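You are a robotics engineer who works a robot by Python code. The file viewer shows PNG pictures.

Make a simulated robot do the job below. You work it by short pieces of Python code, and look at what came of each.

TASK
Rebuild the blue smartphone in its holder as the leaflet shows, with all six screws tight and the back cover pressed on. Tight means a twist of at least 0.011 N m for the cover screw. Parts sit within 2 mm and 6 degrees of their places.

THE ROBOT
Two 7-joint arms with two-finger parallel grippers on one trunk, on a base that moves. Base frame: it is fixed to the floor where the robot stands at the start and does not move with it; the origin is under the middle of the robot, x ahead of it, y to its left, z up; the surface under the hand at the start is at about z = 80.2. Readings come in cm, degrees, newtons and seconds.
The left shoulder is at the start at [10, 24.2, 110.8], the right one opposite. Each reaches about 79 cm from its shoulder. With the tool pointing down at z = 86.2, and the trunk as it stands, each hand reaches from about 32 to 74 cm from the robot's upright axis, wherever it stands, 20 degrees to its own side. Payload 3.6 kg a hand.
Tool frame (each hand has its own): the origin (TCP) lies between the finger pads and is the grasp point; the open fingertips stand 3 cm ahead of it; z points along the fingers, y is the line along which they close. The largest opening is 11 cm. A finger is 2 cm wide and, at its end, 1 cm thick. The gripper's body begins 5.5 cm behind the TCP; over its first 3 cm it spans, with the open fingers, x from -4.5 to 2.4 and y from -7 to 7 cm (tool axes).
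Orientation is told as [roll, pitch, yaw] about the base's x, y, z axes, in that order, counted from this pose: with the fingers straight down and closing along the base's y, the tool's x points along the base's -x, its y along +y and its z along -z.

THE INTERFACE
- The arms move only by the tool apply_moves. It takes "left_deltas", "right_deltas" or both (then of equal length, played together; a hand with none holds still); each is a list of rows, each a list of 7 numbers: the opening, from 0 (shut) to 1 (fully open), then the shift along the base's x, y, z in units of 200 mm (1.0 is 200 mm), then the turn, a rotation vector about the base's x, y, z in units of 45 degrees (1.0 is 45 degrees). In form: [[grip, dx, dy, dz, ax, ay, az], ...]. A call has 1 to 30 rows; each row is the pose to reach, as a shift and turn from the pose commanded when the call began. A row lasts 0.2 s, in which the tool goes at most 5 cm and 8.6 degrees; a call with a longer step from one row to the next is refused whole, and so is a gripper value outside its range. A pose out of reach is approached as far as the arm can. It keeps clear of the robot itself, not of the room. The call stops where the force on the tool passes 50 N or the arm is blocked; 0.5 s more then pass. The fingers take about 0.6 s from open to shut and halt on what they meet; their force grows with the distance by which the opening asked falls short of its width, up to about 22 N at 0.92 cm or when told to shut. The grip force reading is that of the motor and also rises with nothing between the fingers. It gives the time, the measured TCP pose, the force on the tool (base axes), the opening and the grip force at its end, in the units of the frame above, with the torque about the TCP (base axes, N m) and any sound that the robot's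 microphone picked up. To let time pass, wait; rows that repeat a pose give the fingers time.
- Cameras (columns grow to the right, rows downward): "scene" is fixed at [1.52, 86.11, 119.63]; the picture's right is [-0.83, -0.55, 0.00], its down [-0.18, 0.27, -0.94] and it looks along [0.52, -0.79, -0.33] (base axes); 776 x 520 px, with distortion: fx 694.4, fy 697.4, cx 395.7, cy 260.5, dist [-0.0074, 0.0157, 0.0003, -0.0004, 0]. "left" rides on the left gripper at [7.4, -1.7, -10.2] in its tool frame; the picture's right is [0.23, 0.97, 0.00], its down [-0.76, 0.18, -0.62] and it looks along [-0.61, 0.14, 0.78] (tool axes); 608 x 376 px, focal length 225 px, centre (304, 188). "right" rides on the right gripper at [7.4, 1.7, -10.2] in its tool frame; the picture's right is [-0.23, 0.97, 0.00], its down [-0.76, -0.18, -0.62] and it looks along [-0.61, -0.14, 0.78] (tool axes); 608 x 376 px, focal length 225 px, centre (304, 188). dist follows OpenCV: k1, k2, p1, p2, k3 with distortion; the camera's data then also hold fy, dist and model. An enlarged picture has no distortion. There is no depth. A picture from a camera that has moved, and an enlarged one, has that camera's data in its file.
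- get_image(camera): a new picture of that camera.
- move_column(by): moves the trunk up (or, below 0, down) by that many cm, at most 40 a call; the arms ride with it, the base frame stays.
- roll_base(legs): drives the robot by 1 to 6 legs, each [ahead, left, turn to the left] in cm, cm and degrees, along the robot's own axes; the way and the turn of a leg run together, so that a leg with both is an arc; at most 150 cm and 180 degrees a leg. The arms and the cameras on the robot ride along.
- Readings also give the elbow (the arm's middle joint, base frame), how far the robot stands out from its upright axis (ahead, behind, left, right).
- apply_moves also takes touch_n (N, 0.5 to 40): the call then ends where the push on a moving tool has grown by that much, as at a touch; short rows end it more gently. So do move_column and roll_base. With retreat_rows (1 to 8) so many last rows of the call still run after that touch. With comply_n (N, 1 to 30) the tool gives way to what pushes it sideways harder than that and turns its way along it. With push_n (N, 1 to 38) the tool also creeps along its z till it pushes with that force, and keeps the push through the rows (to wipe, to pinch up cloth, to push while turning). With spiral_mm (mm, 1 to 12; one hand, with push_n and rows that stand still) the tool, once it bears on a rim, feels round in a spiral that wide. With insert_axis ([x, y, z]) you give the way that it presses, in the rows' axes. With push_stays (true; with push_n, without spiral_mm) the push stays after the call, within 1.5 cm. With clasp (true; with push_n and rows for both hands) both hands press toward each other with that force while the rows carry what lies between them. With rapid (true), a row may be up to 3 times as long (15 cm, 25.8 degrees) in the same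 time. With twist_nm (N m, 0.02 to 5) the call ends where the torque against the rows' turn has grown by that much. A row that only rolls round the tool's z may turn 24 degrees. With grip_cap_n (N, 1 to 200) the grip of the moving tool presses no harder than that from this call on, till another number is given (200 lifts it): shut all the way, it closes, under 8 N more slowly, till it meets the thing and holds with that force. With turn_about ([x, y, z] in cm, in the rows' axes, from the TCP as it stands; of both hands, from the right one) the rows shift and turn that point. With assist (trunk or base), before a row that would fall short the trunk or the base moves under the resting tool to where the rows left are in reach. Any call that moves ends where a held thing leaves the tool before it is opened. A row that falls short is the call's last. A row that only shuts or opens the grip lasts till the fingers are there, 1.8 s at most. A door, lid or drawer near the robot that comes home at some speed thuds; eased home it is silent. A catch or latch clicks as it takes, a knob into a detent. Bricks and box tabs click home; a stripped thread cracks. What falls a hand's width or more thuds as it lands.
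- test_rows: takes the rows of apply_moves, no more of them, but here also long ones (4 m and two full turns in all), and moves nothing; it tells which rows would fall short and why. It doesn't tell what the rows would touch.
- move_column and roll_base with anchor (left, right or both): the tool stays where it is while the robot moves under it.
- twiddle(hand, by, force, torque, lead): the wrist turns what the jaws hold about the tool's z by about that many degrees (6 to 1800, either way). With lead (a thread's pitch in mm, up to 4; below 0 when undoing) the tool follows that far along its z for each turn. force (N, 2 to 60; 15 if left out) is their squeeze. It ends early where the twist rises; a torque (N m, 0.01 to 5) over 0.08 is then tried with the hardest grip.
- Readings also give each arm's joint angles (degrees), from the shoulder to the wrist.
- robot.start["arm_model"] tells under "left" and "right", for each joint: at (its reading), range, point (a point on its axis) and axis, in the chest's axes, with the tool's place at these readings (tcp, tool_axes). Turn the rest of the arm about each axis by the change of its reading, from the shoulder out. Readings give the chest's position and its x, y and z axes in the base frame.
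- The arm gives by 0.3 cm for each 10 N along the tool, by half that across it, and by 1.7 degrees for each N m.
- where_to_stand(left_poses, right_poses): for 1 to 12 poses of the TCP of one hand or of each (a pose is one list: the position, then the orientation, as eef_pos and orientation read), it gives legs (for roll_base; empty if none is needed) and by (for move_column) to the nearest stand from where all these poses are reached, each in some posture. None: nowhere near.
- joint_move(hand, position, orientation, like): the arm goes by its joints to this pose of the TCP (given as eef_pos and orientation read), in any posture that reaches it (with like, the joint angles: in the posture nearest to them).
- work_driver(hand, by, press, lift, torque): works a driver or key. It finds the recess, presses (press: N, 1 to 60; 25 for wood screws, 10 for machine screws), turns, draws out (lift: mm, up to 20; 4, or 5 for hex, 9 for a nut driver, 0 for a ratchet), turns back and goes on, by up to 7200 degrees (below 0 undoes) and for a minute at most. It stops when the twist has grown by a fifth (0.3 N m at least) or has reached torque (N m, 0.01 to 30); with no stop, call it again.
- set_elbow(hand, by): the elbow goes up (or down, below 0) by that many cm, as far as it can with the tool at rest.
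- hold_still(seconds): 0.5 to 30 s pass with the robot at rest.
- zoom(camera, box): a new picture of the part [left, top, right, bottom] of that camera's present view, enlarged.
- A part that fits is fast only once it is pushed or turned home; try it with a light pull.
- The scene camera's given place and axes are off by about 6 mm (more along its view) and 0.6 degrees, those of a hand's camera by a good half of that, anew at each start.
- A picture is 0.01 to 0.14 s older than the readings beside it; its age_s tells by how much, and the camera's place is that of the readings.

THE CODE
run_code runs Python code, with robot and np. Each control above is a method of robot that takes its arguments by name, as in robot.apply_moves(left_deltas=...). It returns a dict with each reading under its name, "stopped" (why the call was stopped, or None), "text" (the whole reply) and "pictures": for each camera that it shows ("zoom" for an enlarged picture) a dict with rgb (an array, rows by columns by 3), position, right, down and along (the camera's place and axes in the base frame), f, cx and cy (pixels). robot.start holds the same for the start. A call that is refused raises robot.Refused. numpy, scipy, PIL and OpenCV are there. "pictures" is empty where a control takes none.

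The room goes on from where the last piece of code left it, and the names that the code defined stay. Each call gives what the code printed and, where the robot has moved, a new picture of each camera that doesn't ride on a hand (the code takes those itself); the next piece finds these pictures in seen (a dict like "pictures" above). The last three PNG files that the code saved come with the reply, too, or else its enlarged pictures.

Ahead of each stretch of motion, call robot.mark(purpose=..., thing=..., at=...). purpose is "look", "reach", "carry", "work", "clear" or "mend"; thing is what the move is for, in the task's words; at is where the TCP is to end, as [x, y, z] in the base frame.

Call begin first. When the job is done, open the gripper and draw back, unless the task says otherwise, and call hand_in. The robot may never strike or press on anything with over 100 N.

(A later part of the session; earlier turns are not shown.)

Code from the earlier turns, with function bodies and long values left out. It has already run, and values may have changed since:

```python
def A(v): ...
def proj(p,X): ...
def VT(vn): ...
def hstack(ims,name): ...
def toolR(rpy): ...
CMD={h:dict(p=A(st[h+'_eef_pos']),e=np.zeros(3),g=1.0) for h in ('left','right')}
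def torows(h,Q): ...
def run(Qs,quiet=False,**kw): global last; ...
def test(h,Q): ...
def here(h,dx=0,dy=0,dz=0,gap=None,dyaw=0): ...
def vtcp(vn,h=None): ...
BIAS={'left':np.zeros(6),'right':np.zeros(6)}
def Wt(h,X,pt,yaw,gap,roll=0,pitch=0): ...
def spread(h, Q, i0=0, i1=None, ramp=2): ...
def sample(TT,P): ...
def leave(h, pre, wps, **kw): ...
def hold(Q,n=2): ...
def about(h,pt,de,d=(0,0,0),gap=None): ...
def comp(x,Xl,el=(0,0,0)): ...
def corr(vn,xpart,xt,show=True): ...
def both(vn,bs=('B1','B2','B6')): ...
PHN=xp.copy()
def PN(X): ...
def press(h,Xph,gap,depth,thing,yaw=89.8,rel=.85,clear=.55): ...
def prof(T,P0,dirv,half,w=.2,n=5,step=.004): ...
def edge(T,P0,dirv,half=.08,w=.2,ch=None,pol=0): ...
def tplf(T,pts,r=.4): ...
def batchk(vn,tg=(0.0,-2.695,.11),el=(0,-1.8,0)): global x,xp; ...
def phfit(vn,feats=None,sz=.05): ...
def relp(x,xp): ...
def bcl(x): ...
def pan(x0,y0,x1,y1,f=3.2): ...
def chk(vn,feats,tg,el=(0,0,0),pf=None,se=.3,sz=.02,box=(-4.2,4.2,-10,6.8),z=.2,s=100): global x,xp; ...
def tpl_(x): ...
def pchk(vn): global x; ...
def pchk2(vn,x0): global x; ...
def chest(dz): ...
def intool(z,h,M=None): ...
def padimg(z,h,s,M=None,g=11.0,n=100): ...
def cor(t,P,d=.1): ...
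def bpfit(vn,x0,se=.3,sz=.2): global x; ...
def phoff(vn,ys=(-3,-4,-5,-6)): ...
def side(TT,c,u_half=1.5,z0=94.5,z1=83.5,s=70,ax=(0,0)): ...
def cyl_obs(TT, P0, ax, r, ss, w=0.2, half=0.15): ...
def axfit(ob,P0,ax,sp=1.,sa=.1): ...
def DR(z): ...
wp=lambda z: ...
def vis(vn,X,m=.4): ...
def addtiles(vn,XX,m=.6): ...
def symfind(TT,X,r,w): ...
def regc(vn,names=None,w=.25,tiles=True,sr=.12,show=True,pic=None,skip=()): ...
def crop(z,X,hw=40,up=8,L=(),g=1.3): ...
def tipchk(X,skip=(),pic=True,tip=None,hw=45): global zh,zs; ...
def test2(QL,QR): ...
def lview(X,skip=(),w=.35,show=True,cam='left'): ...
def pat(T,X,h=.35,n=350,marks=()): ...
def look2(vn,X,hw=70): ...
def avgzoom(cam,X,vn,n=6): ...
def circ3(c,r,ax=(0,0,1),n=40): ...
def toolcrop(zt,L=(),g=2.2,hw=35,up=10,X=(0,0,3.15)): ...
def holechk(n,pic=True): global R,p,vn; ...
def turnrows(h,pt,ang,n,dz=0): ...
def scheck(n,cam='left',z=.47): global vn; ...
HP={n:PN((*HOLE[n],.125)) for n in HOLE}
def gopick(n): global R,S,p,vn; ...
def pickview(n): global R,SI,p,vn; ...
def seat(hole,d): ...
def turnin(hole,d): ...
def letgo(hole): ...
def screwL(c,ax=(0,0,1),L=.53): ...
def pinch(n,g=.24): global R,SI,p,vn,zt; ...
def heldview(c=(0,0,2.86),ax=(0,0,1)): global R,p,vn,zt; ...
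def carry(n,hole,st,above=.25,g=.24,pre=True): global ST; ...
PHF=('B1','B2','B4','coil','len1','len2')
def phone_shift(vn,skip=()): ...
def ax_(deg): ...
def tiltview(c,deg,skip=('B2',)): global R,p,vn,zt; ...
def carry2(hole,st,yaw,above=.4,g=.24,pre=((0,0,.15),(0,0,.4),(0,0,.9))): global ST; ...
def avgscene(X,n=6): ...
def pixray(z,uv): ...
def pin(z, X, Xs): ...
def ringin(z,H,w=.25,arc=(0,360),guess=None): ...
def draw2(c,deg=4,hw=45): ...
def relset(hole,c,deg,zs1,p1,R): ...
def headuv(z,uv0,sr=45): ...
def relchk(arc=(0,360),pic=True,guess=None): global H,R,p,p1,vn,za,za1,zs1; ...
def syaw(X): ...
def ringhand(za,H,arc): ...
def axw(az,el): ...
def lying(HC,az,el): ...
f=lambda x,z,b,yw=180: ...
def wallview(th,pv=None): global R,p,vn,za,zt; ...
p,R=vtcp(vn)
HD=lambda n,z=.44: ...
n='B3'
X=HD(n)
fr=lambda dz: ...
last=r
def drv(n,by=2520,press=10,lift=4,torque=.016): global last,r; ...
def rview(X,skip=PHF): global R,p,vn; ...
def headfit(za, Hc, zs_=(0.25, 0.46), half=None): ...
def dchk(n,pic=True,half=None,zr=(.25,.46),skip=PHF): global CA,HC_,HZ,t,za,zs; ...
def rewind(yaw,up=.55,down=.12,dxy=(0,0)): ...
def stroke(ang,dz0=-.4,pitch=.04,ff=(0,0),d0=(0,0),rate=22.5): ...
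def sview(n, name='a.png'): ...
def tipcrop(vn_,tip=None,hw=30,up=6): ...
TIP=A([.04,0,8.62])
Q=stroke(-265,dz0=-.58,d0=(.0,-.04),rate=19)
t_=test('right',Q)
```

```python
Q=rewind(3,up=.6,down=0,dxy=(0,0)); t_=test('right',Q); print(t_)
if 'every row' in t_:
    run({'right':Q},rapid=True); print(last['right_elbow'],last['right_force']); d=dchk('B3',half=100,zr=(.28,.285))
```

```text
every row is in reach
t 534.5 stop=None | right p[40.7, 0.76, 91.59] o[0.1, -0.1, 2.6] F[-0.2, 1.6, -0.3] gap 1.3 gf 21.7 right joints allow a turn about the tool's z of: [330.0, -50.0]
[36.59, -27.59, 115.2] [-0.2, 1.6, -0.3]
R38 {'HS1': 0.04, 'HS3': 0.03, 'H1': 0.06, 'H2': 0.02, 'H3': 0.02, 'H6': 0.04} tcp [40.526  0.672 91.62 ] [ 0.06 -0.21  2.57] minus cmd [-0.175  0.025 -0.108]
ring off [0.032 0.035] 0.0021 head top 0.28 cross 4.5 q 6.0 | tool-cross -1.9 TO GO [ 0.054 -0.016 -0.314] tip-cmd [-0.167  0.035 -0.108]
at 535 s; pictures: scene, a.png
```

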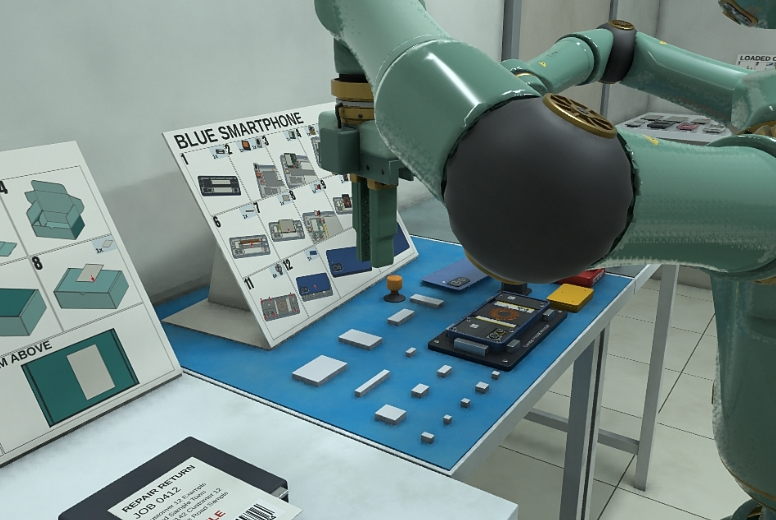

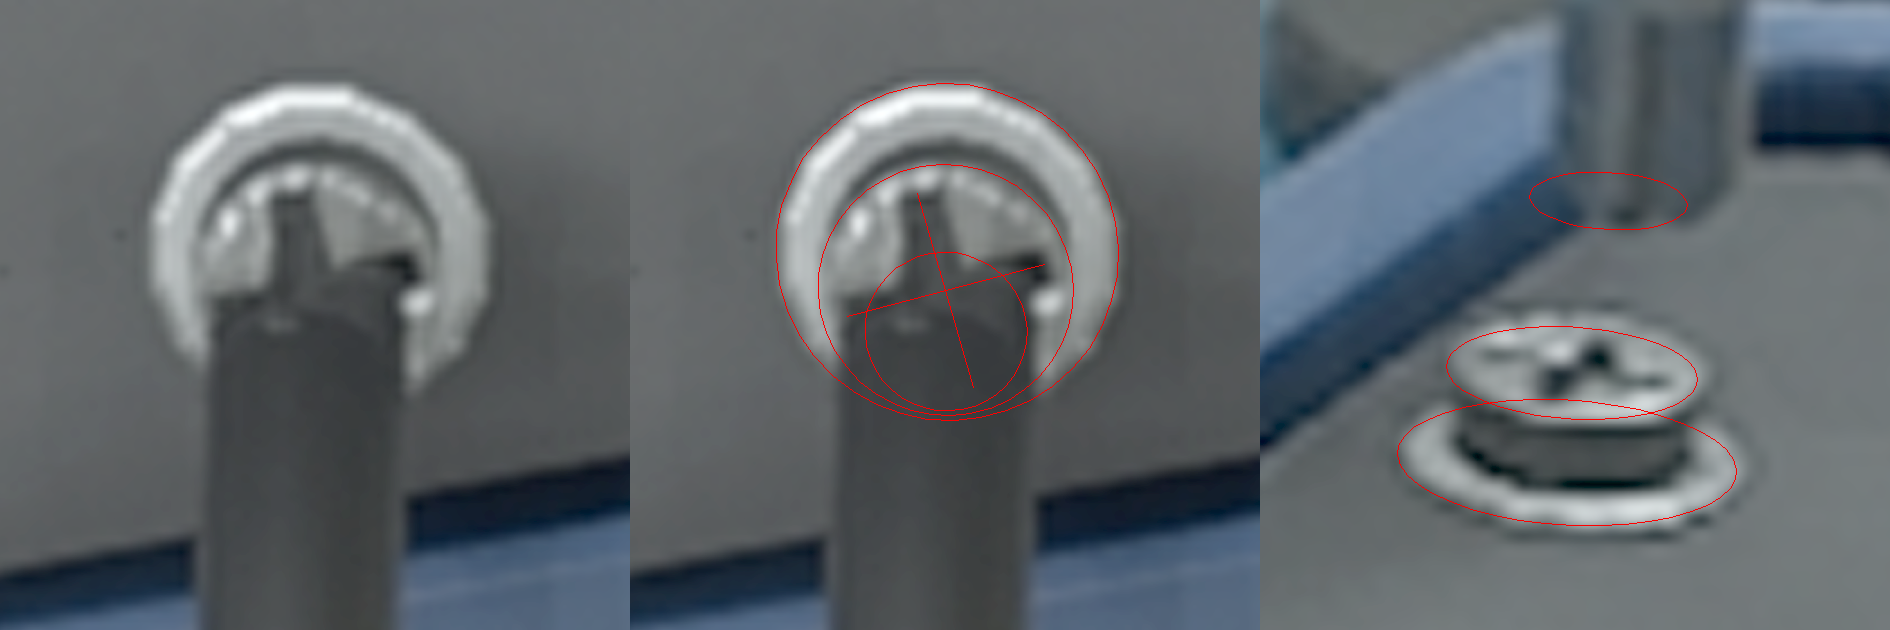

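```python
TIP=A([.085,0,8.62])
run({'right':A([here('right',.05,0,-.25),here('right',.05,0,-.55),here('right',.05,0,-.8)]+[here('right',.05,0,-.86)]*3)}); print(last['right_mean force'],last['right_ft_torque'])
def guard(steps,tw=.02):
    global last
    e0=CMD['right']['e'].copy(); ang=np.cumsum(steps); Q=A([about('right',TIP,(0,0,-a),(0,0,-a/360*.04)) for a in ang]); p0=CMD['right']['p'].copy(); Xt=p0+toolR(e0)@TIP
    r=robot.apply_moves(right_deltas=torows('right',Q),twist_nm=tw,**({'rapid':True} if max(steps)>8.5 else {})); last=r
    y=r['right_orientation'][2]+.4; y+=360*np.round((Q[-1,5]-y)/360) if not r['stopped'] else 360*np.round((e0[2]-ang[-1]/2-y)/360)
    if r['stopped']: e=A([e0[0],e0[1],y]); CMD['right'].update(e=e,p=Xt-toolR(e)@TIP)
    else: CMD['right'].update(p=Q[-1,:3].copy(),e=Q[-1,3:6].copy())
    print('turned',round(e0[2]-y,1),'of',ang[-1],'| stopped:',r['stopped'],'| F',r['right_force'],'T',r['right_ft_torque'],r.get('heard'),'t',r['time_s'],r['right_eef_pos']); return r
r=guard([8]*12+[5]*18)
vn=lview(HP[n],skip=PHF,cam='right',w=.55); hstack(sview('B3')+[tipcrop(vn,hw=35,up=9)],'a.png')
```

```text
t 535.8 stop=None | right p[40.86, 0.7, 91.05] o[-0.1, -0.1, 2.5] F[0.0, -1.4, 6.3] gap 1.3 gf 21.9 right joints allow a turn about the tool's z of: [320.0, -50.0]
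[-0.21, -0.3, 6.59] [-0.04, -0.01, 0.0]
turned 140.1 of 186 | stopped: stopped in row 23 (right hand): the torque grew by the amount asked; the commanded pose is now the measured one | F [-1.0, -0.8, 2.4] T [-0.04, 0.06, 0.01] None t 542.3 [40.64, 0.68, 91.08]
R39 {'HS3': 0.06, 'H1': 0.15, 'H2': 0.04, 'H3': 0.02, 'H6': 0.06} tcp [40.584  0.621 91.207] [-1.4000e-01 -1.2000e-01 -1.3758e+02] minus cmd [-0.059  0.02   0.339]
at 542 s; pictures: scene, a.png
```

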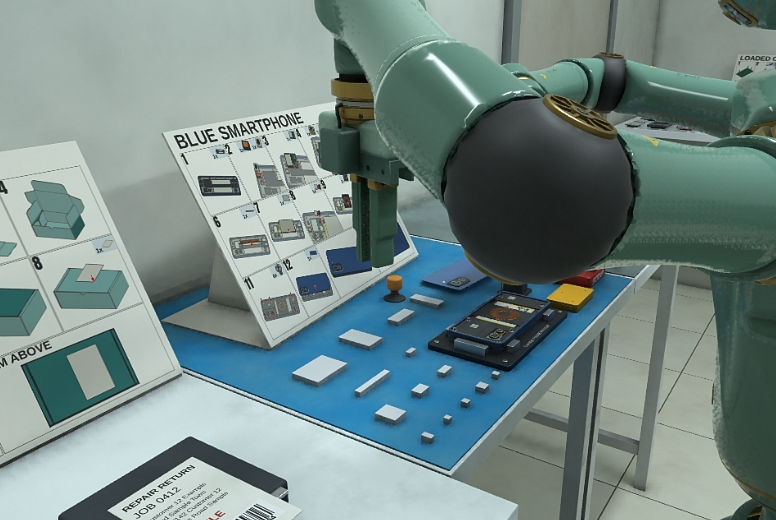

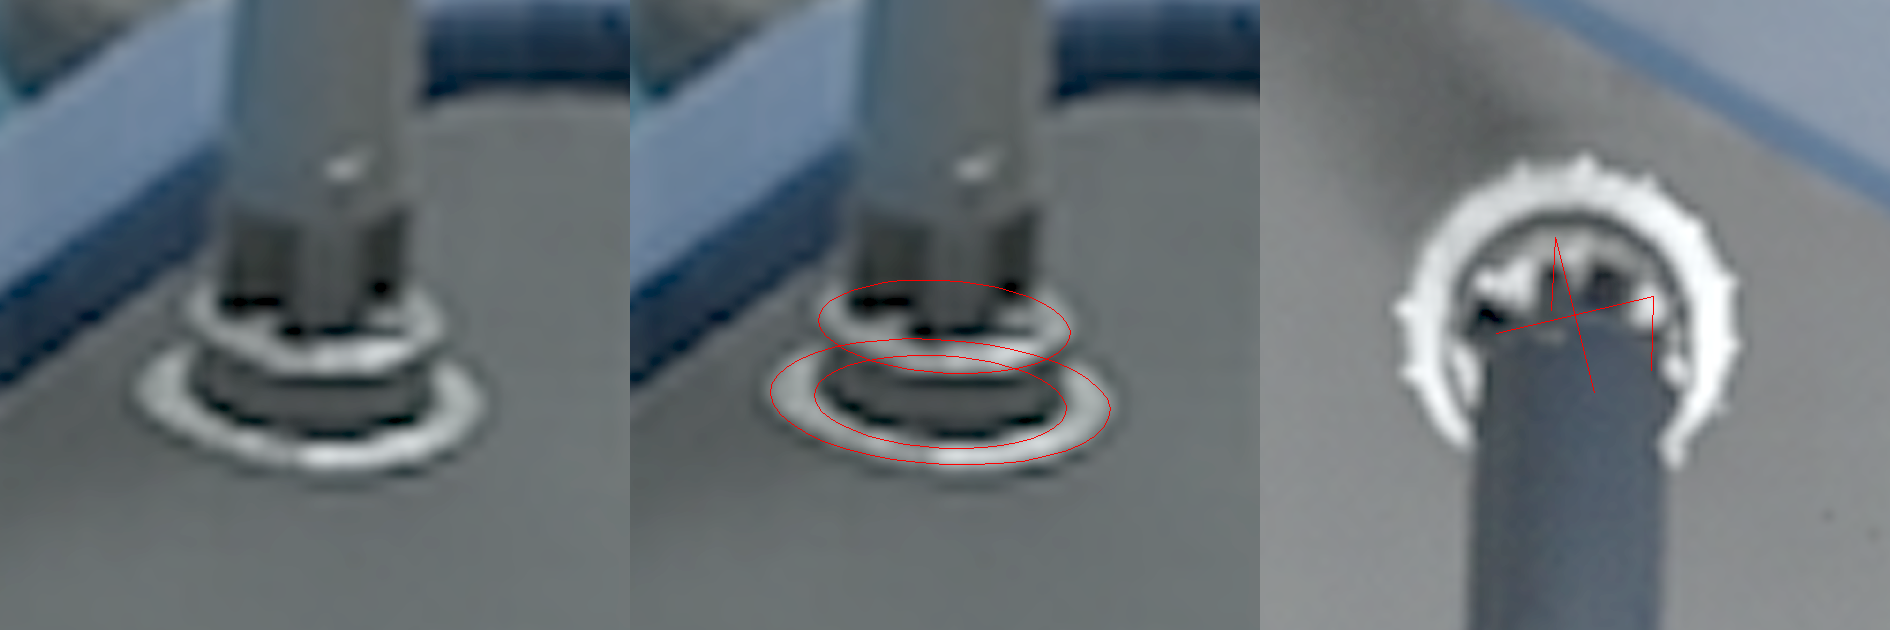

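```python
r=robot.hold_still(seconds=1.0); last=r; print('\n'.join(l for l in r['text'].split('\n') if not l.startswith('left')))
d=dchk('B3',half=75,zr=(.26,.265))
```

```text
time_s: 543.3
right_eef_pos: [40.6, 0.64, 91.08]
right_orientation: [-0.2, 0.1, -137.5]
right_force: [-0.4, 1.1, 1.0]
right_mean force: [-0.24, -0.1, 1.79]
right_ft_torque: [0.02, 0.01, 0.02]
right_finger_gap: 1.3
right_grip_force: 21.9
right_joint angles: [114.8, 12.7, -91.6, 102.7, -115.7, 107.1, 13.0]
right_elbow: [37.8, -28.26, 110.16]
trunk travel left (down, up): [-17.7, 58.6]
robot x, y, heading: [-5.04, 0.1, -0.0]
stands out: [54.9, 30.2, 60.7, 33.2]
chest position: [4.98, -0.08, 106.32]
chest axes: [[0.9602, -0.0017, -0.2792], [0.0018, 1.0, -0.0002], [0.2792, -0.0003, 0.9602]]
R40 {'HS2': 0.04, 'HS3': 0.03, 'H1': 0.09, 'H2': 0.01, 'H3': 0.05, 'H6': 0.06} tcp [40.55   0.583 91.233] [-1.6000e-01  1.0000e-02 -1.3754e+02] minus cmd [-0.093 -0.018  0.364]
ring off [0.027 0.028] 0.003 head top 0.26 cross 10.5 q 8.0 | tool-cross 32.0 TO GO [-0.032 -0.001  0.053] tip-cmd [-0.09   0.016  0.365]
at 543 s; pictures: scene, a.png
```

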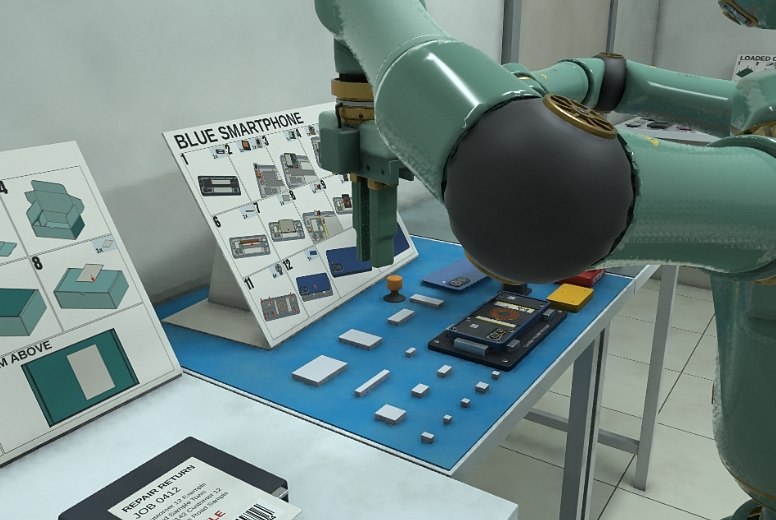

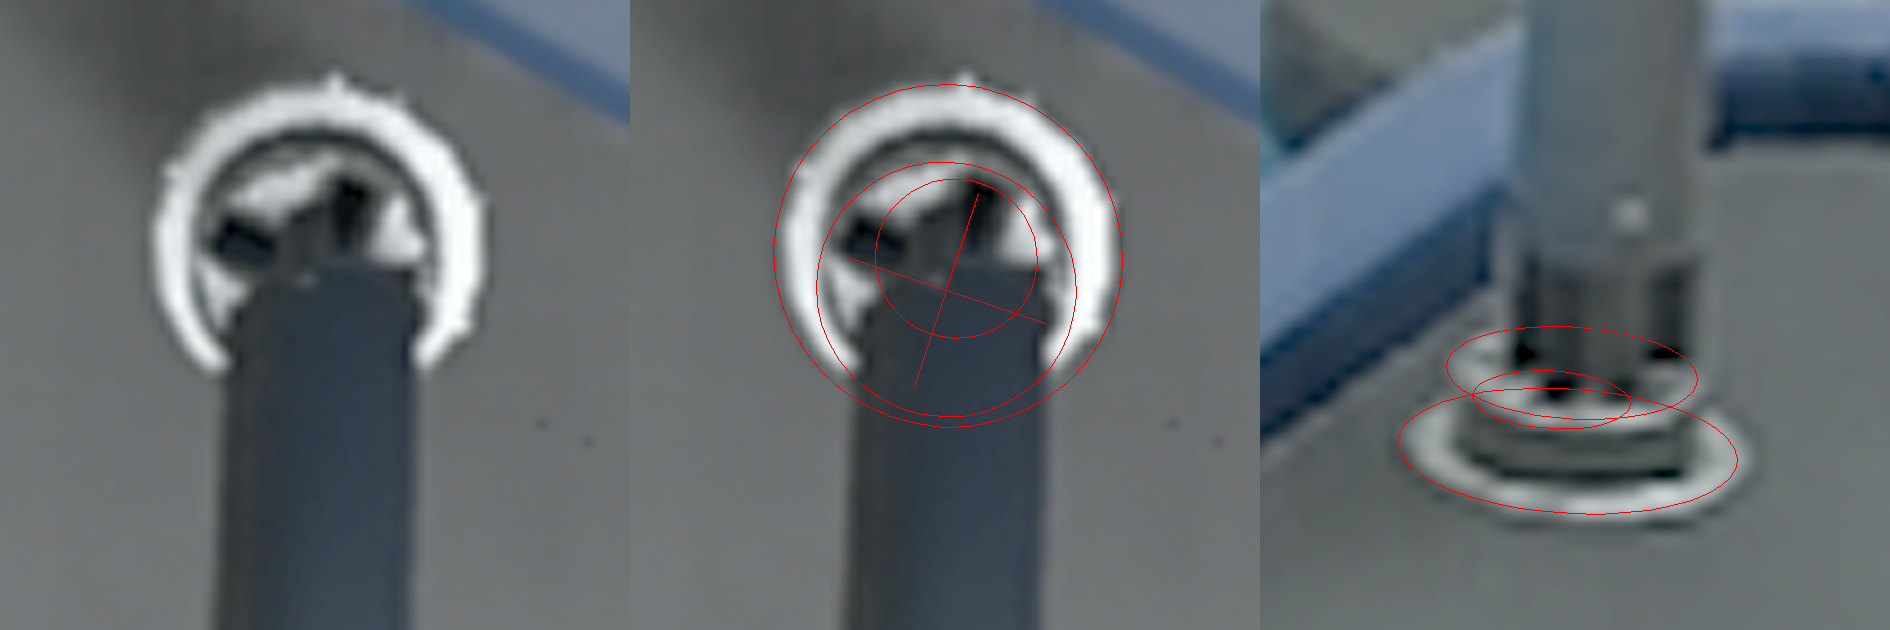

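```python
TIP=A([.045,0,8.62]); CMD['right']['p'][2]=91.08+.0; 
CMD['right']['p'][:2]=[40.62,.66]; CMD['right']['e']=A([-.2,0,-137.5])
a=lambda ang,dz,dxy=(0,0):about('right',TIP,(0,0,ang),(dxy[0],dxy[1],dz))
Q=A([a(0,.25),a(15,.3),a(38,.3),a(57,.25),a(57,0,(.03,0)),a(57,-.25,(.03,0)),a(57,-.3,(.03,0)),a(57,-.3,(.03,0)),a(57,-.3,(.03,0))])
run({'right':Q},rapid=True); print(last['right_mean force'],last['right_ft_torque'])
d=dchk('B3',half=75,zr=(.26,.265))
```

```text
t 545.2 stop=None | right p[40.81, 0.67, 91.12] o[-0.3, -0.1, -80.5] F[-0.6, -0.3, 11.0] gap 1.3 gf 21.7 right joints allow a turn about the tool's z of: [240.0, -130.0]
[-0.97, -1.18, 10.92] [-0.14, 0.02, -0.01]
R41 {'HS3': 0.06, 'HS4': 0.21, 'H1': 0.09, 'H4': 0.08, 'H2': 0.07, 'H3': 0.17, 'H6': 0.11} tcp [40.632  0.567 91.085] [ -0.3   -0.29 -80.48] minus cmd [-0.068 -0.106  0.305]
ring off [0.036 0.014] 0.0024 head top 0.26 cross 6.0 q 9.5 | tool-cross 3.5 TO GO [-0.012  0.083  0.201] tip-cmd [-0.076 -0.151  0.305]
at 545 s; pictures: scene, a.png
```

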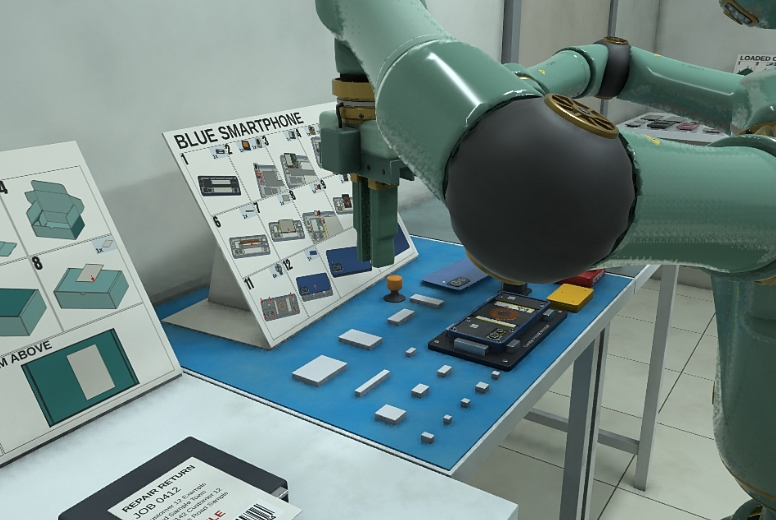

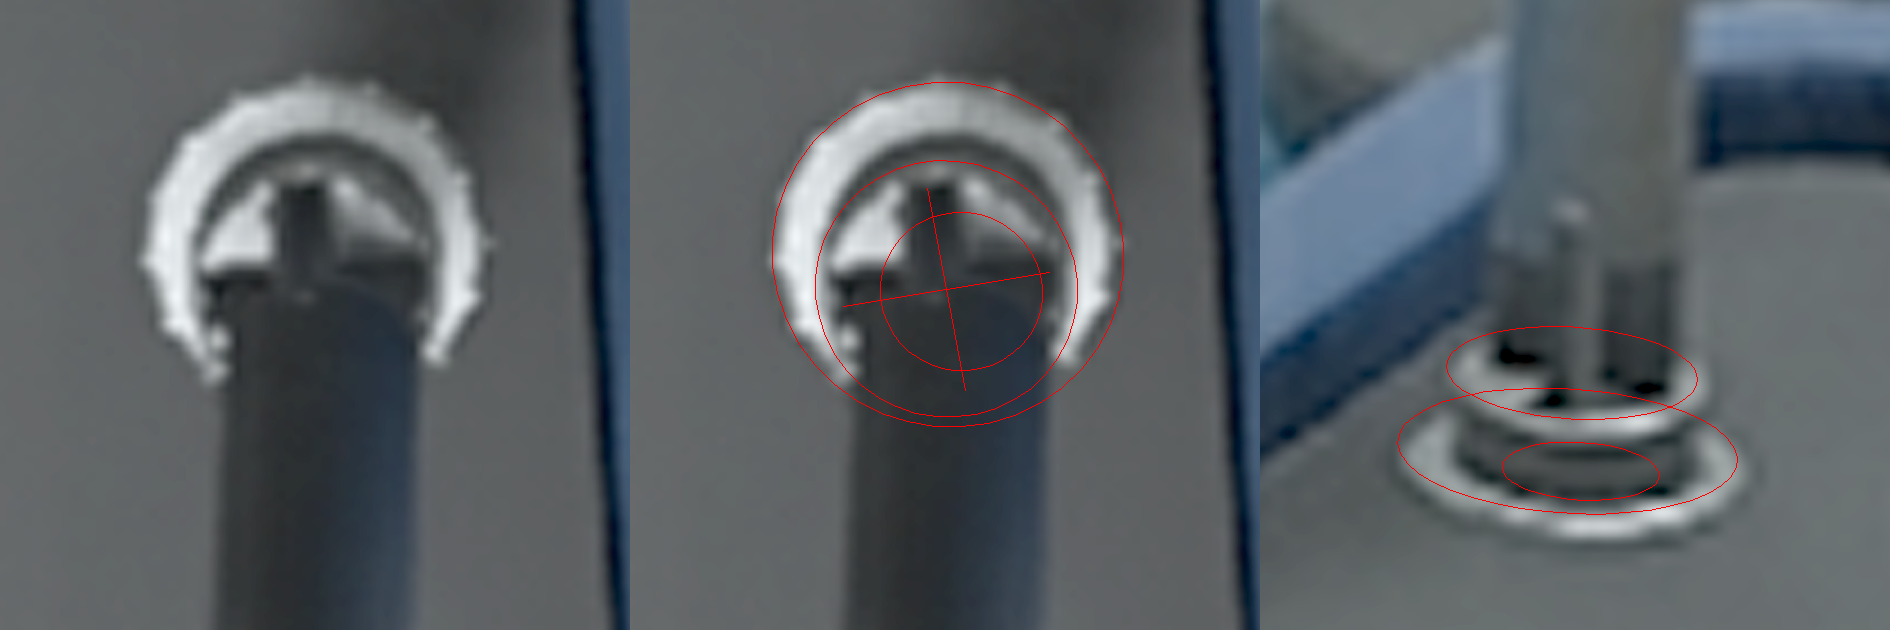

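```python
r=guard([3]*30)
d=dchk('B3',half=75,zr=(.26,.265))
```

```text
turned 56.0 of 90 | stopped: stopped in row 21 (right hand): the torque grew by the amount asked; the commanded pose is now the measured one | F [-0.9, -0.9, 1.8] T [-0.01, 0.05, -0.05] None t 552.1 [40.83, 0.7, 91.11]
R42 {'HS3': 0.02, 'H4': 0.14, 'H2': 0.03, 'H3': 0.07} tcp [40.689  0.66  91.242] [  -0.25   -0.15 -137.1 ] minus cmd [ 0.038 -0.     0.462]
ring off [0.049 0.04 ] 0.0042 head top 0.26 cross 1.5 q 5.8 | tool-cross 41.4 TO GO [-0.092 -0.033  0.044] tip-cmd [ 0.018 -0.01   0.462]
at 552 s; pictures: scene, a.png
```

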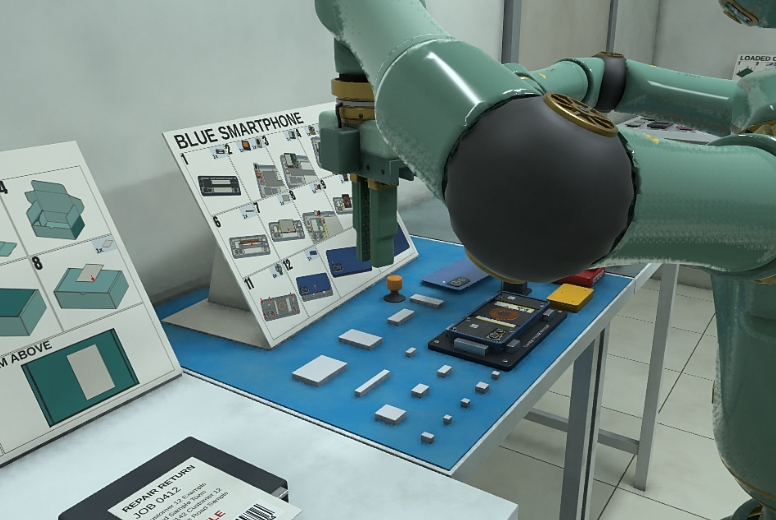

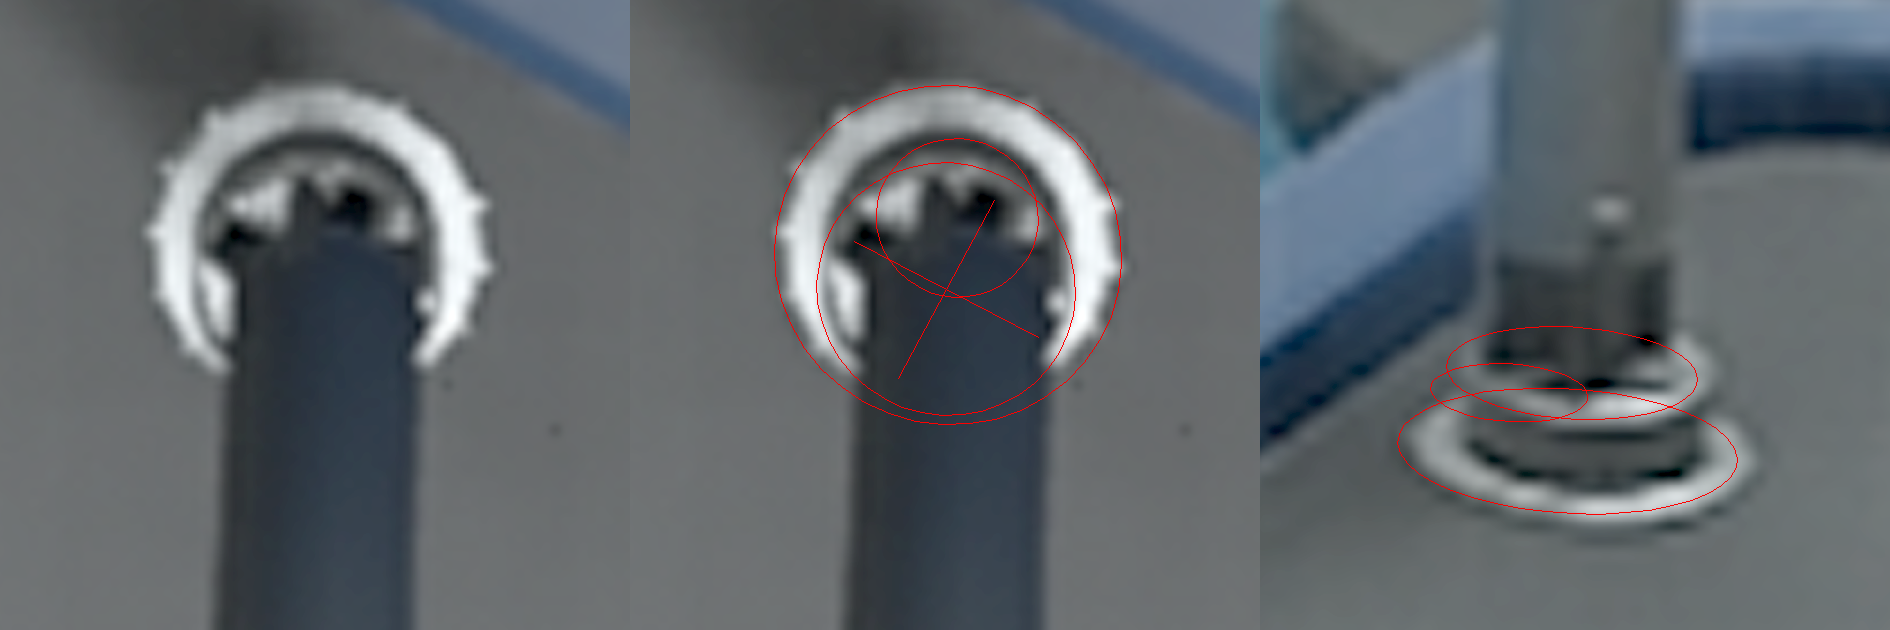

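```python
def shead(n,pic=False):
    Hn=HP[n]; z=avgscene(Hn,6); az=syaw(Hn); arc={'B1':(az-115,az+115),'B4':(az-115,az+115)}.get(n,(az-115,az+115))
    # ring: side arcs (the near rim may hide the front)
    gs=np.arange(-.14,.141,.01); G=A([[x,y,0] for x in gs for y in gs])+Hn; th=np.radians(np.r_[np.arange(az-105,az-(45 if n in('B1','B4') else 0),6.),np.arange(az+(70 if n in('B1','B4') else 3),az+105,6.)]); U=np.c_[np.cos(th),np.sin(th),0*th]
    sc=(np.sqrt(sample([z],G[:,None]+U*.245)[0].min(-1)+5)-np.sqrt(sample([z],G[:,None]+U*.30)[0].min(-1)+5)).mean(1); c=G[sc.argmax()]
    th=np.radians(np.arange(az-60,az+61,6.)); U=np.c_[np.cos(th),np.sin(th),0*th]; zz=np.arange(.2,.5,.004)
    V=np.sqrt(sample([z],A([c+[0,0,q-.125]+U*.2 for q in zz]))[0].mean(-1)+5).mean(1); g=V[6:]-V[:-6]; w=np.maximum(g-.75*g.max(),0); h=float((w*zz[3:-3]).sum()/w.sum())
    q,_,ca=headfit(z,c,(h-.012,h-.011))
    if pic:
        top=c+[0,0,h-.125]; u=lambda a:A([np.cos(np.radians(a)),np.sin(np.radians(a)),0])
        return h,ca,c,crop(z,c+[0,0,.15],hw=21,up=7,g=1.7,L=[circ3(c,.27),circ3(top,.2),[top-.16*u(ca),top+.16*u(ca)],[top-.16*u(ca+90),top+.16*u(ca+90)]])
    return h,ca,c
ims=[]; SH={}
for n_ in ['B1','B2','B3','B4','B5','B6']:
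    h_,ca,c,im=shead(n_,True); ims.append(im); SH[n_]=(h_,ca,c); print(n_,round(h_,3),ca,np.round(c-HP[n_],2))
hstack(ims,'a.png')
```

```text
B1 0.395 51.0 [ 0.05 -0.03  0.  ]
B2 0.414 16.5 [0.03 0.   0.  ]
B3 0.254 10.5 [0.02 0.04 0.  ]
B4 0.388 7.5 [ 0.06 -0.06  0.  ]
B5 0.406 27.0 [0.03 0.   0.  ]
B6 0.406 30.0 [ 0.05 -0.02  0.  ]
at 552 s; pictures: a.png
```

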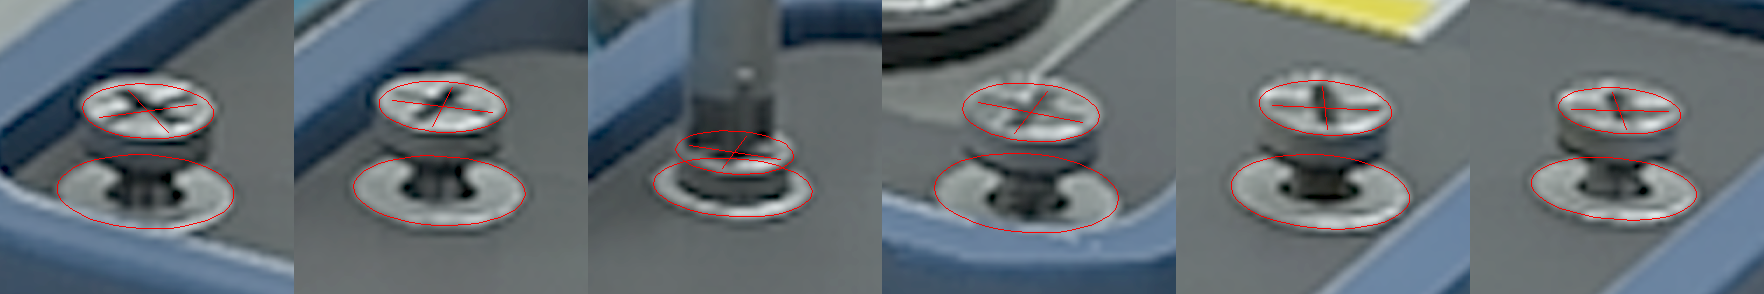

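```python
def resync():
    y=last['right_orientation'][2]; y+=360*np.round((CMD['right']['e'][2]-y)/360); CMD['right'].update(p=A(last['right_eef_pos']),e=A([last['right_orientation'][0],last['right_orientation'][1],y]))
resync(); TIP=A([.05,0,8.62]); BIAS['right']=A([.12,-.01,.07,0,-.1,.4])
def toscrew(n_,yaw,hover=.33):
    global n,X
    n=n_; h_,ca,c=SH[n]; X=A([HP[n][0]+.03,HP[n][1],PHN[2]+.41]); robot.mark(purpose='reach',thing='screw',at=[X[0],X[1],X[2]+8.62+hover])
    f=lambda dz:Wt('right',X+[0,0,dz],TIP,yaw,0); c0=CMD['right']['p']; u=(X-c0)[:2]; u/=np.linalg.norm(u)
    Q=leave('right',[(0,0,.3),(0,0,.75)],[np.r_[c0[:2]+u*1.0,f(1.2)[2],here('right')[3:]],np.r_[f(1.2)[:2]-u*.8,f(1.2)[2:]],f(hover+.15)],blend=1.2,w=20,v=2.5)
    Q=spread('right',Q,1,len(Q)); Q=np.concatenate([Q,[f(hover),f(hover)]]); t_=test('right',Q); assert 'every row' in t_,t_
    print(len(Q),np.abs(np.diff(Q[:,5])).max()); run({'right':Q},rapid=True)
toscrew('B2',4)
d=dchk('B2',half=100,zr=(.41,.415))
```

```text
15 12.845454545454558
t 555.2 stop=None | right p[40.74, 10.61, 91.82] o[0.0, -0.1, 4.6] F[-0.6, -0.6, -0.6] gap 1.3 gf 21.3 right joints allow a turn about the tool's z of: [320.0, -40.0]
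R43 {'HS1': 0.02, 'HS3': 0.05, 'HS4': 0.17, 'H1': 0.03, 'H4': 0.06, 'H2': 0.03, 'H3': 0.04} tcp [40.593 10.604 91.869] [ 0.07 -0.09  4.49] minus cmd [-0.18  -0.07   0.033]
ring off [0.022 0.024] 0.0024 head top 0.41 cross 0.0 q 8.1 | tool-cross 4.5 TO GO [ 0.041  0.092 -0.433] tip-cmd [-0.184 -0.059  0.033]
at 555 s; pictures: scene, a.png
```

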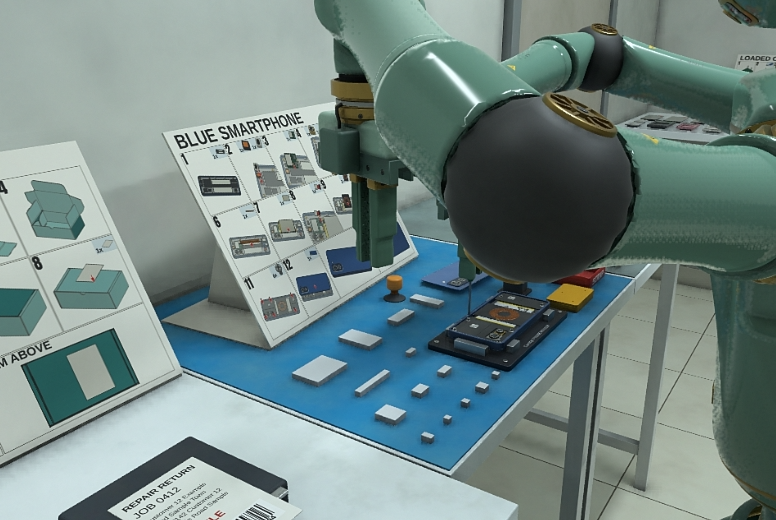

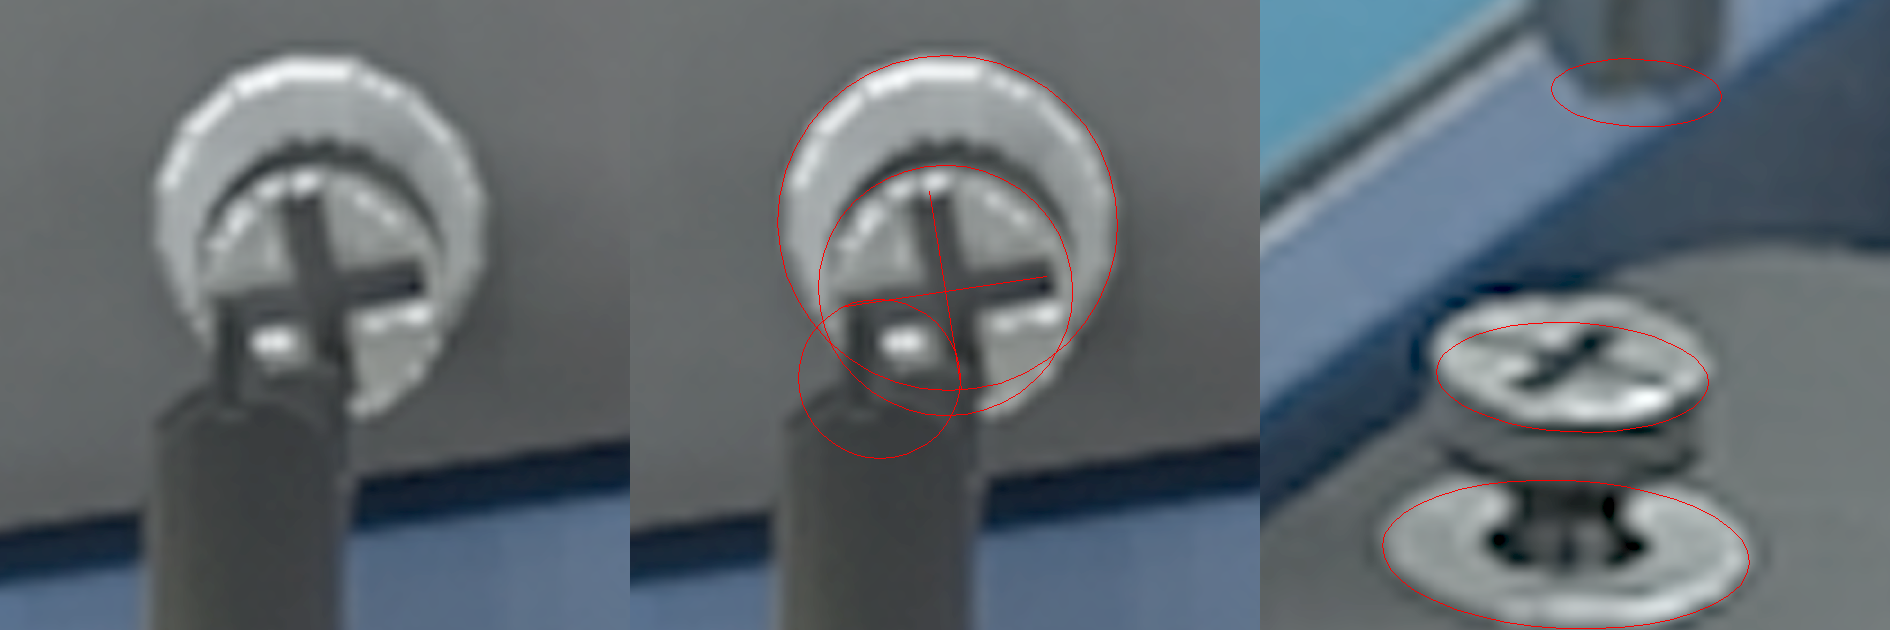

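```python
def rel_(): return (np.degrees(np.arctan2(R[1,0],R[0,0]))-CA+45)%90-45
def descend(d,depth=.33,relw=-10):
    de=relw-rel_(); k=.8; dd=A([d[0]*k,d[1]*k,d[2]-depth])
    return A([about('right',TIP,(0,0,de*f),dd*A([f,f,g])) for f,g in ((.8,.3),(1,.65),(1,1))])
def cycle(n,d,end=-297,back=280,pic=True):
    Q0=descend(d); keep={k:np.copy(v) for k,v in CMD['right'].items()}
    CMD['right'].update(p=Q0[-1,:3].copy(),e=Q0[-1,3:6].copy()); ang=end-Q0[-1,5]; Q1=stroke(ang,dz0=0,rate=21)[:-1]; CMD['right'].update(p=keep['p'],e=keep['e'])
    robot.mark(purpose='work',thing='screw',at=Q0[-1,:3].tolist())
    Q=np.concatenate([Q0,Q1]); t_=test('right',Q); assert 'every row' in t_,t_
    run({'right':Q},rapid=True,quiet=True); F=last['right_force']; hd=last.get('heard'); assert not last['stopped'],last['stopped']
    Q=rewind(end+back,up=.68,down=0); t_=test('right',Q); assert 'every row' in t_,t_
    run({'right':Q},rapid=True,quiet=True); assert not last['stopped'],last['stopped']
    h_,ca,c=shead(n); print('stroke',round(ang),'F',F,'heard',hd,last.get('heard'),'| head',round(h_,3),'t',last['time_s'])
    return h_,dchk(n,pic=pic,half=100,zr=(h_,h_+.005))
h_,d=cycle('B2',d)
```

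```text
stroke -287 F [-0.8, -0.3, 3.8] heard None None | head 0.384 t 563.0
R44 {'HS1': 0.04, 'HS3': 0.08, 'HS4': 0.07, 'H1': 0.02, 'H4': 0.06, 'H2': 0.02, 'H3': 0.01, 'H6': 0.06} tcp [40.681 10.695 91.657] [ -0.03   0.25 -17.12] minus cmd [-0.124 -0.04  -0.065]
ring off [0.027 0.022] 0.0021 head top 0.384 cross 79.5 q 7.3 | tool-cross -6.6 TO GO [ 0.005 -0.015 -0.247] tip-cmd [-0.175 -0.028 -0.064]
at 563 s; pictures: scene, a.png
```

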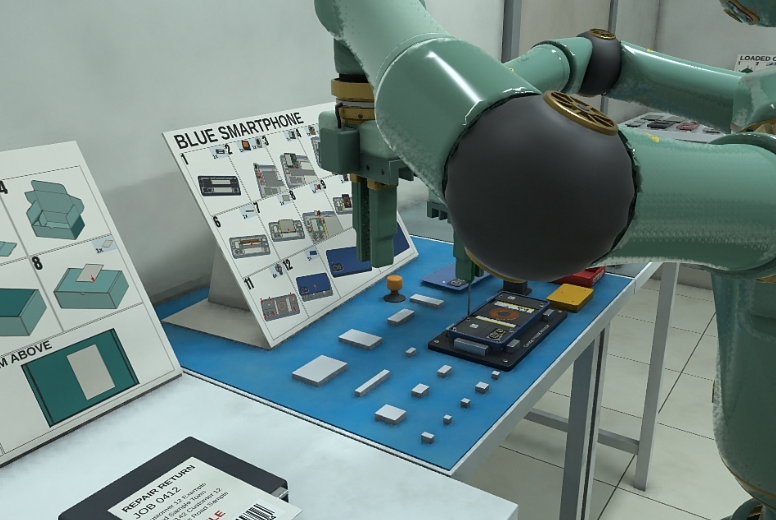

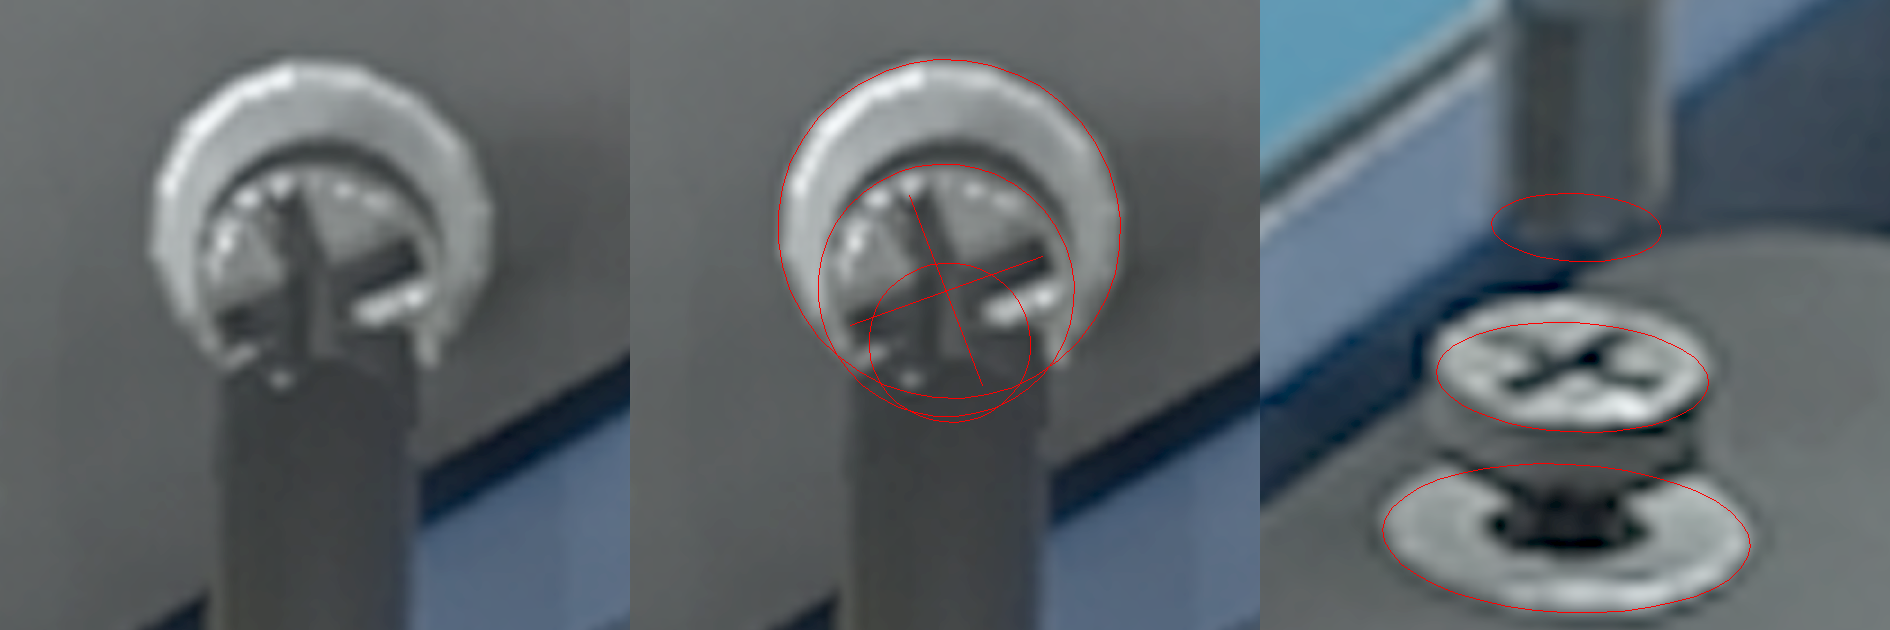

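```python
def rundown(n,h_,d):
    while h_-.254>.031+.012:
        assert np.linalg.norm(d[:2])<.22 and abs(rel_()+10)<22 and -.6<d[2]<-.03,('check',d,rel_())
        h0=h_; h_,d=cycle(n,d)
        assert .015<h0-h_<.05,('no progress',h0,h_)
    return h_,d
h_,d=rundown('B2',h_,d)
```

```text
stroke -277 F [0.0, 1.6, 4.9] heard None None | head 0.352 t 570.6
R45 {'HS1': 0.04, 'HS3': 0.07, 'HS4': 0.12, 'H1': 0.04, 'H4': 0.04, 'H2': 0.01, 'H3': 0.04, 'H6': 0.09} tcp [40.649 10.607 91.701] [  0.09   0.06 -17.07] minus cmd [-0.159 -0.115 -0.092]
ring off [0.03  0.023] 0.0022 head top 0.352 cross 81.0 q 7.8 | tool-cross -8.1 TO GO [ 0.007  0.066 -0.324] tip-cmd [-0.178 -0.096 -0.092]
stroke -278 F [-0.4, 0.3, 3.6] heard None None | head 0.324 t 577.9
R46 {'HS1': 0.13, 'HS3': 0.09, 'HS4': 0.04, 'H1': 0.04, 'H4': 0.09, 'H2': 0.05, 'H3': 0.07, 'H6': 0.09} tcp [40.69  10.666 91.782] [-1.000e-02  1.500e-01 -1.746e+01] minus cmd [-0.123 -0.11  -0.007]
ring off [0.016 0.019] 0.0019 head top 0.324 cross 79.5 q 7.9 | tool-cross -7.0 TO GO [-0.031  0.013 -0.432] tip-cmd [-0.16  -0.099 -0.006]
stroke -277 F [0.7, -1.5, 4.3] heard None None | head 0.293 t 585.7
R47 {'HS1': 0.03, 'HS3': 0.07, 'HS4': 0.09, 'H1': 0.03, 'H4': 0.04, 'H2': 0.02, 'H3': 0.01, 'H6': 0.06} tcp [40.642 10.736 91.605] [ -0.09  -0.09 -17.09] minus cmd [-0.147 -0.05  -0.071]
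ring off [0.022 0.025] 0.0023 head top 0.293 cross 81.0 q 8.1 | tool-cross -8.1 TO GO [-0.007 -0.029 -0.286] tip-cmd [-0.153 -0.063 -0.071]
at 586 s; pictures: scene, a.png
```

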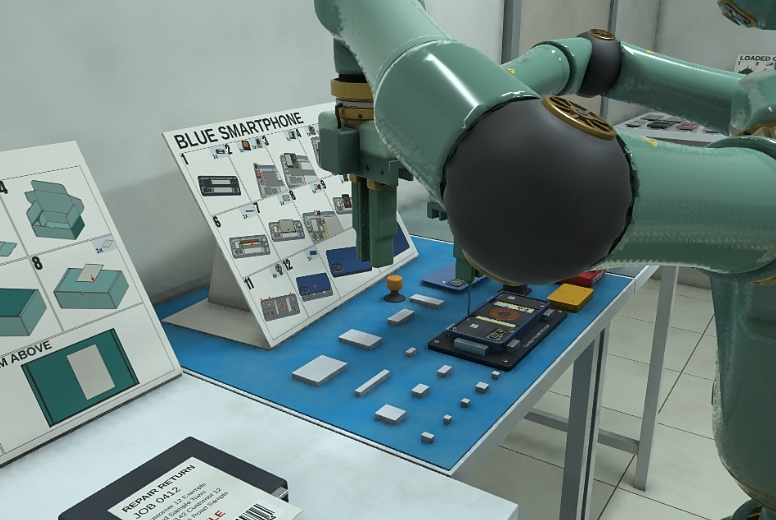

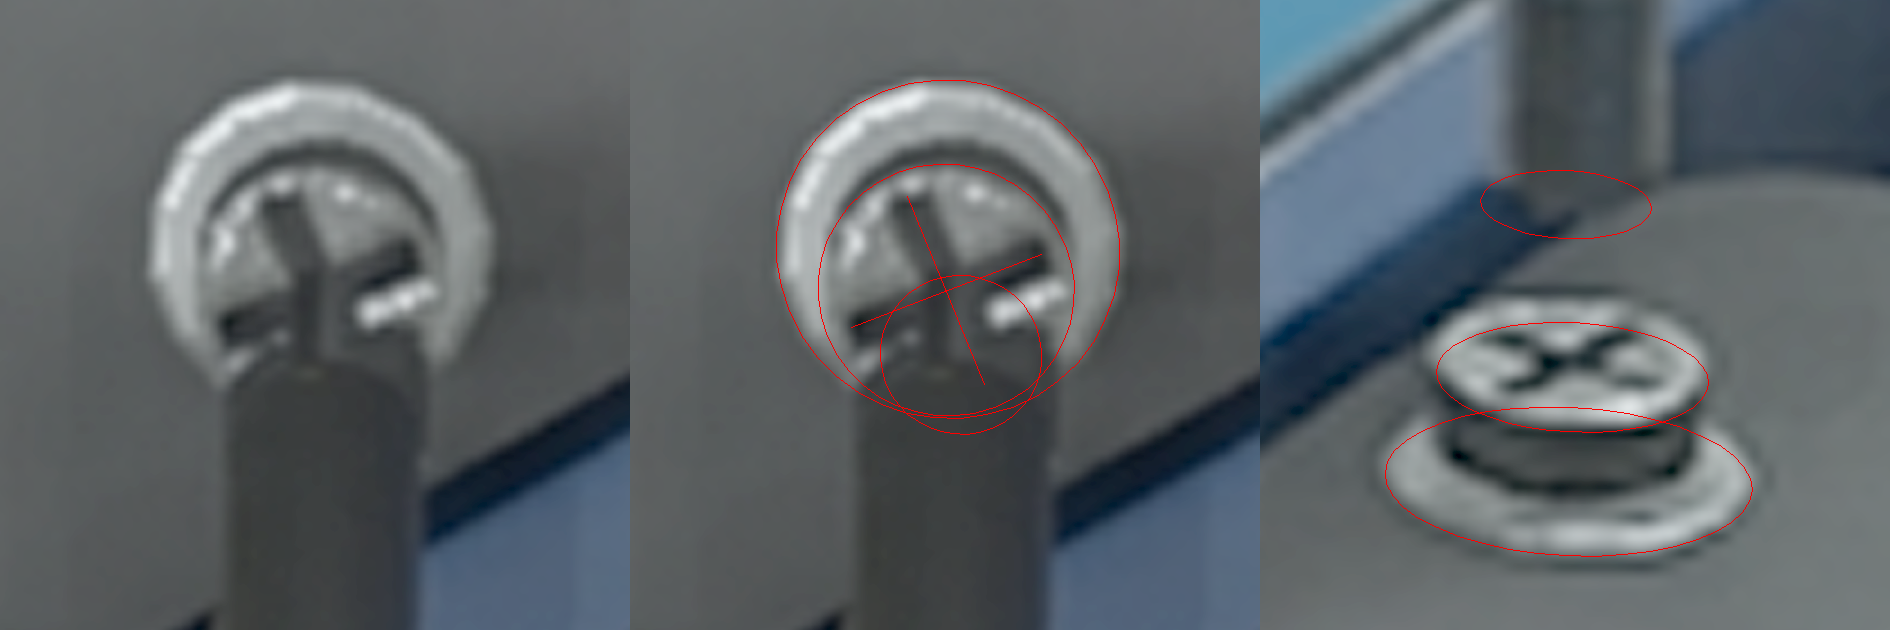

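```python
def final(n,d,steps,depth=.5):
    Q0=descend(d,depth=depth); Q0=hold(Q0,1); robot.mark(purpose='work',thing='screw',at=Q0[-1,:3].tolist()); run({'right':Q0},quiet=True,rapid=True); F=last['right_force']; ca0=CA
    r=guard(steps)
    if r['stopped']:
        resync(); h_,ca,c=shead(n); dd=dchk(n,half=75,zr=(.26,.265)); print('press',F,'head',round(h_,3),'cross was',ca0,'now',CA,'lag',round(-rel_()%90,1)); return True
    print('not yet tight',F); return False
ok=final('B2',d,[9,14,15,15,15,15,15,12,10]+[8]*21)
```

```text
turned 287.4 of 288 | stopped: None | F [1.1, -0.4, 6.1] T [-0.03, -0.04, 0.02] None t 593.0 [40.65, 10.73, 91.14]
not yet tight [0.0, 0.2, 7.3]
at 593 s; pictures: scene
```

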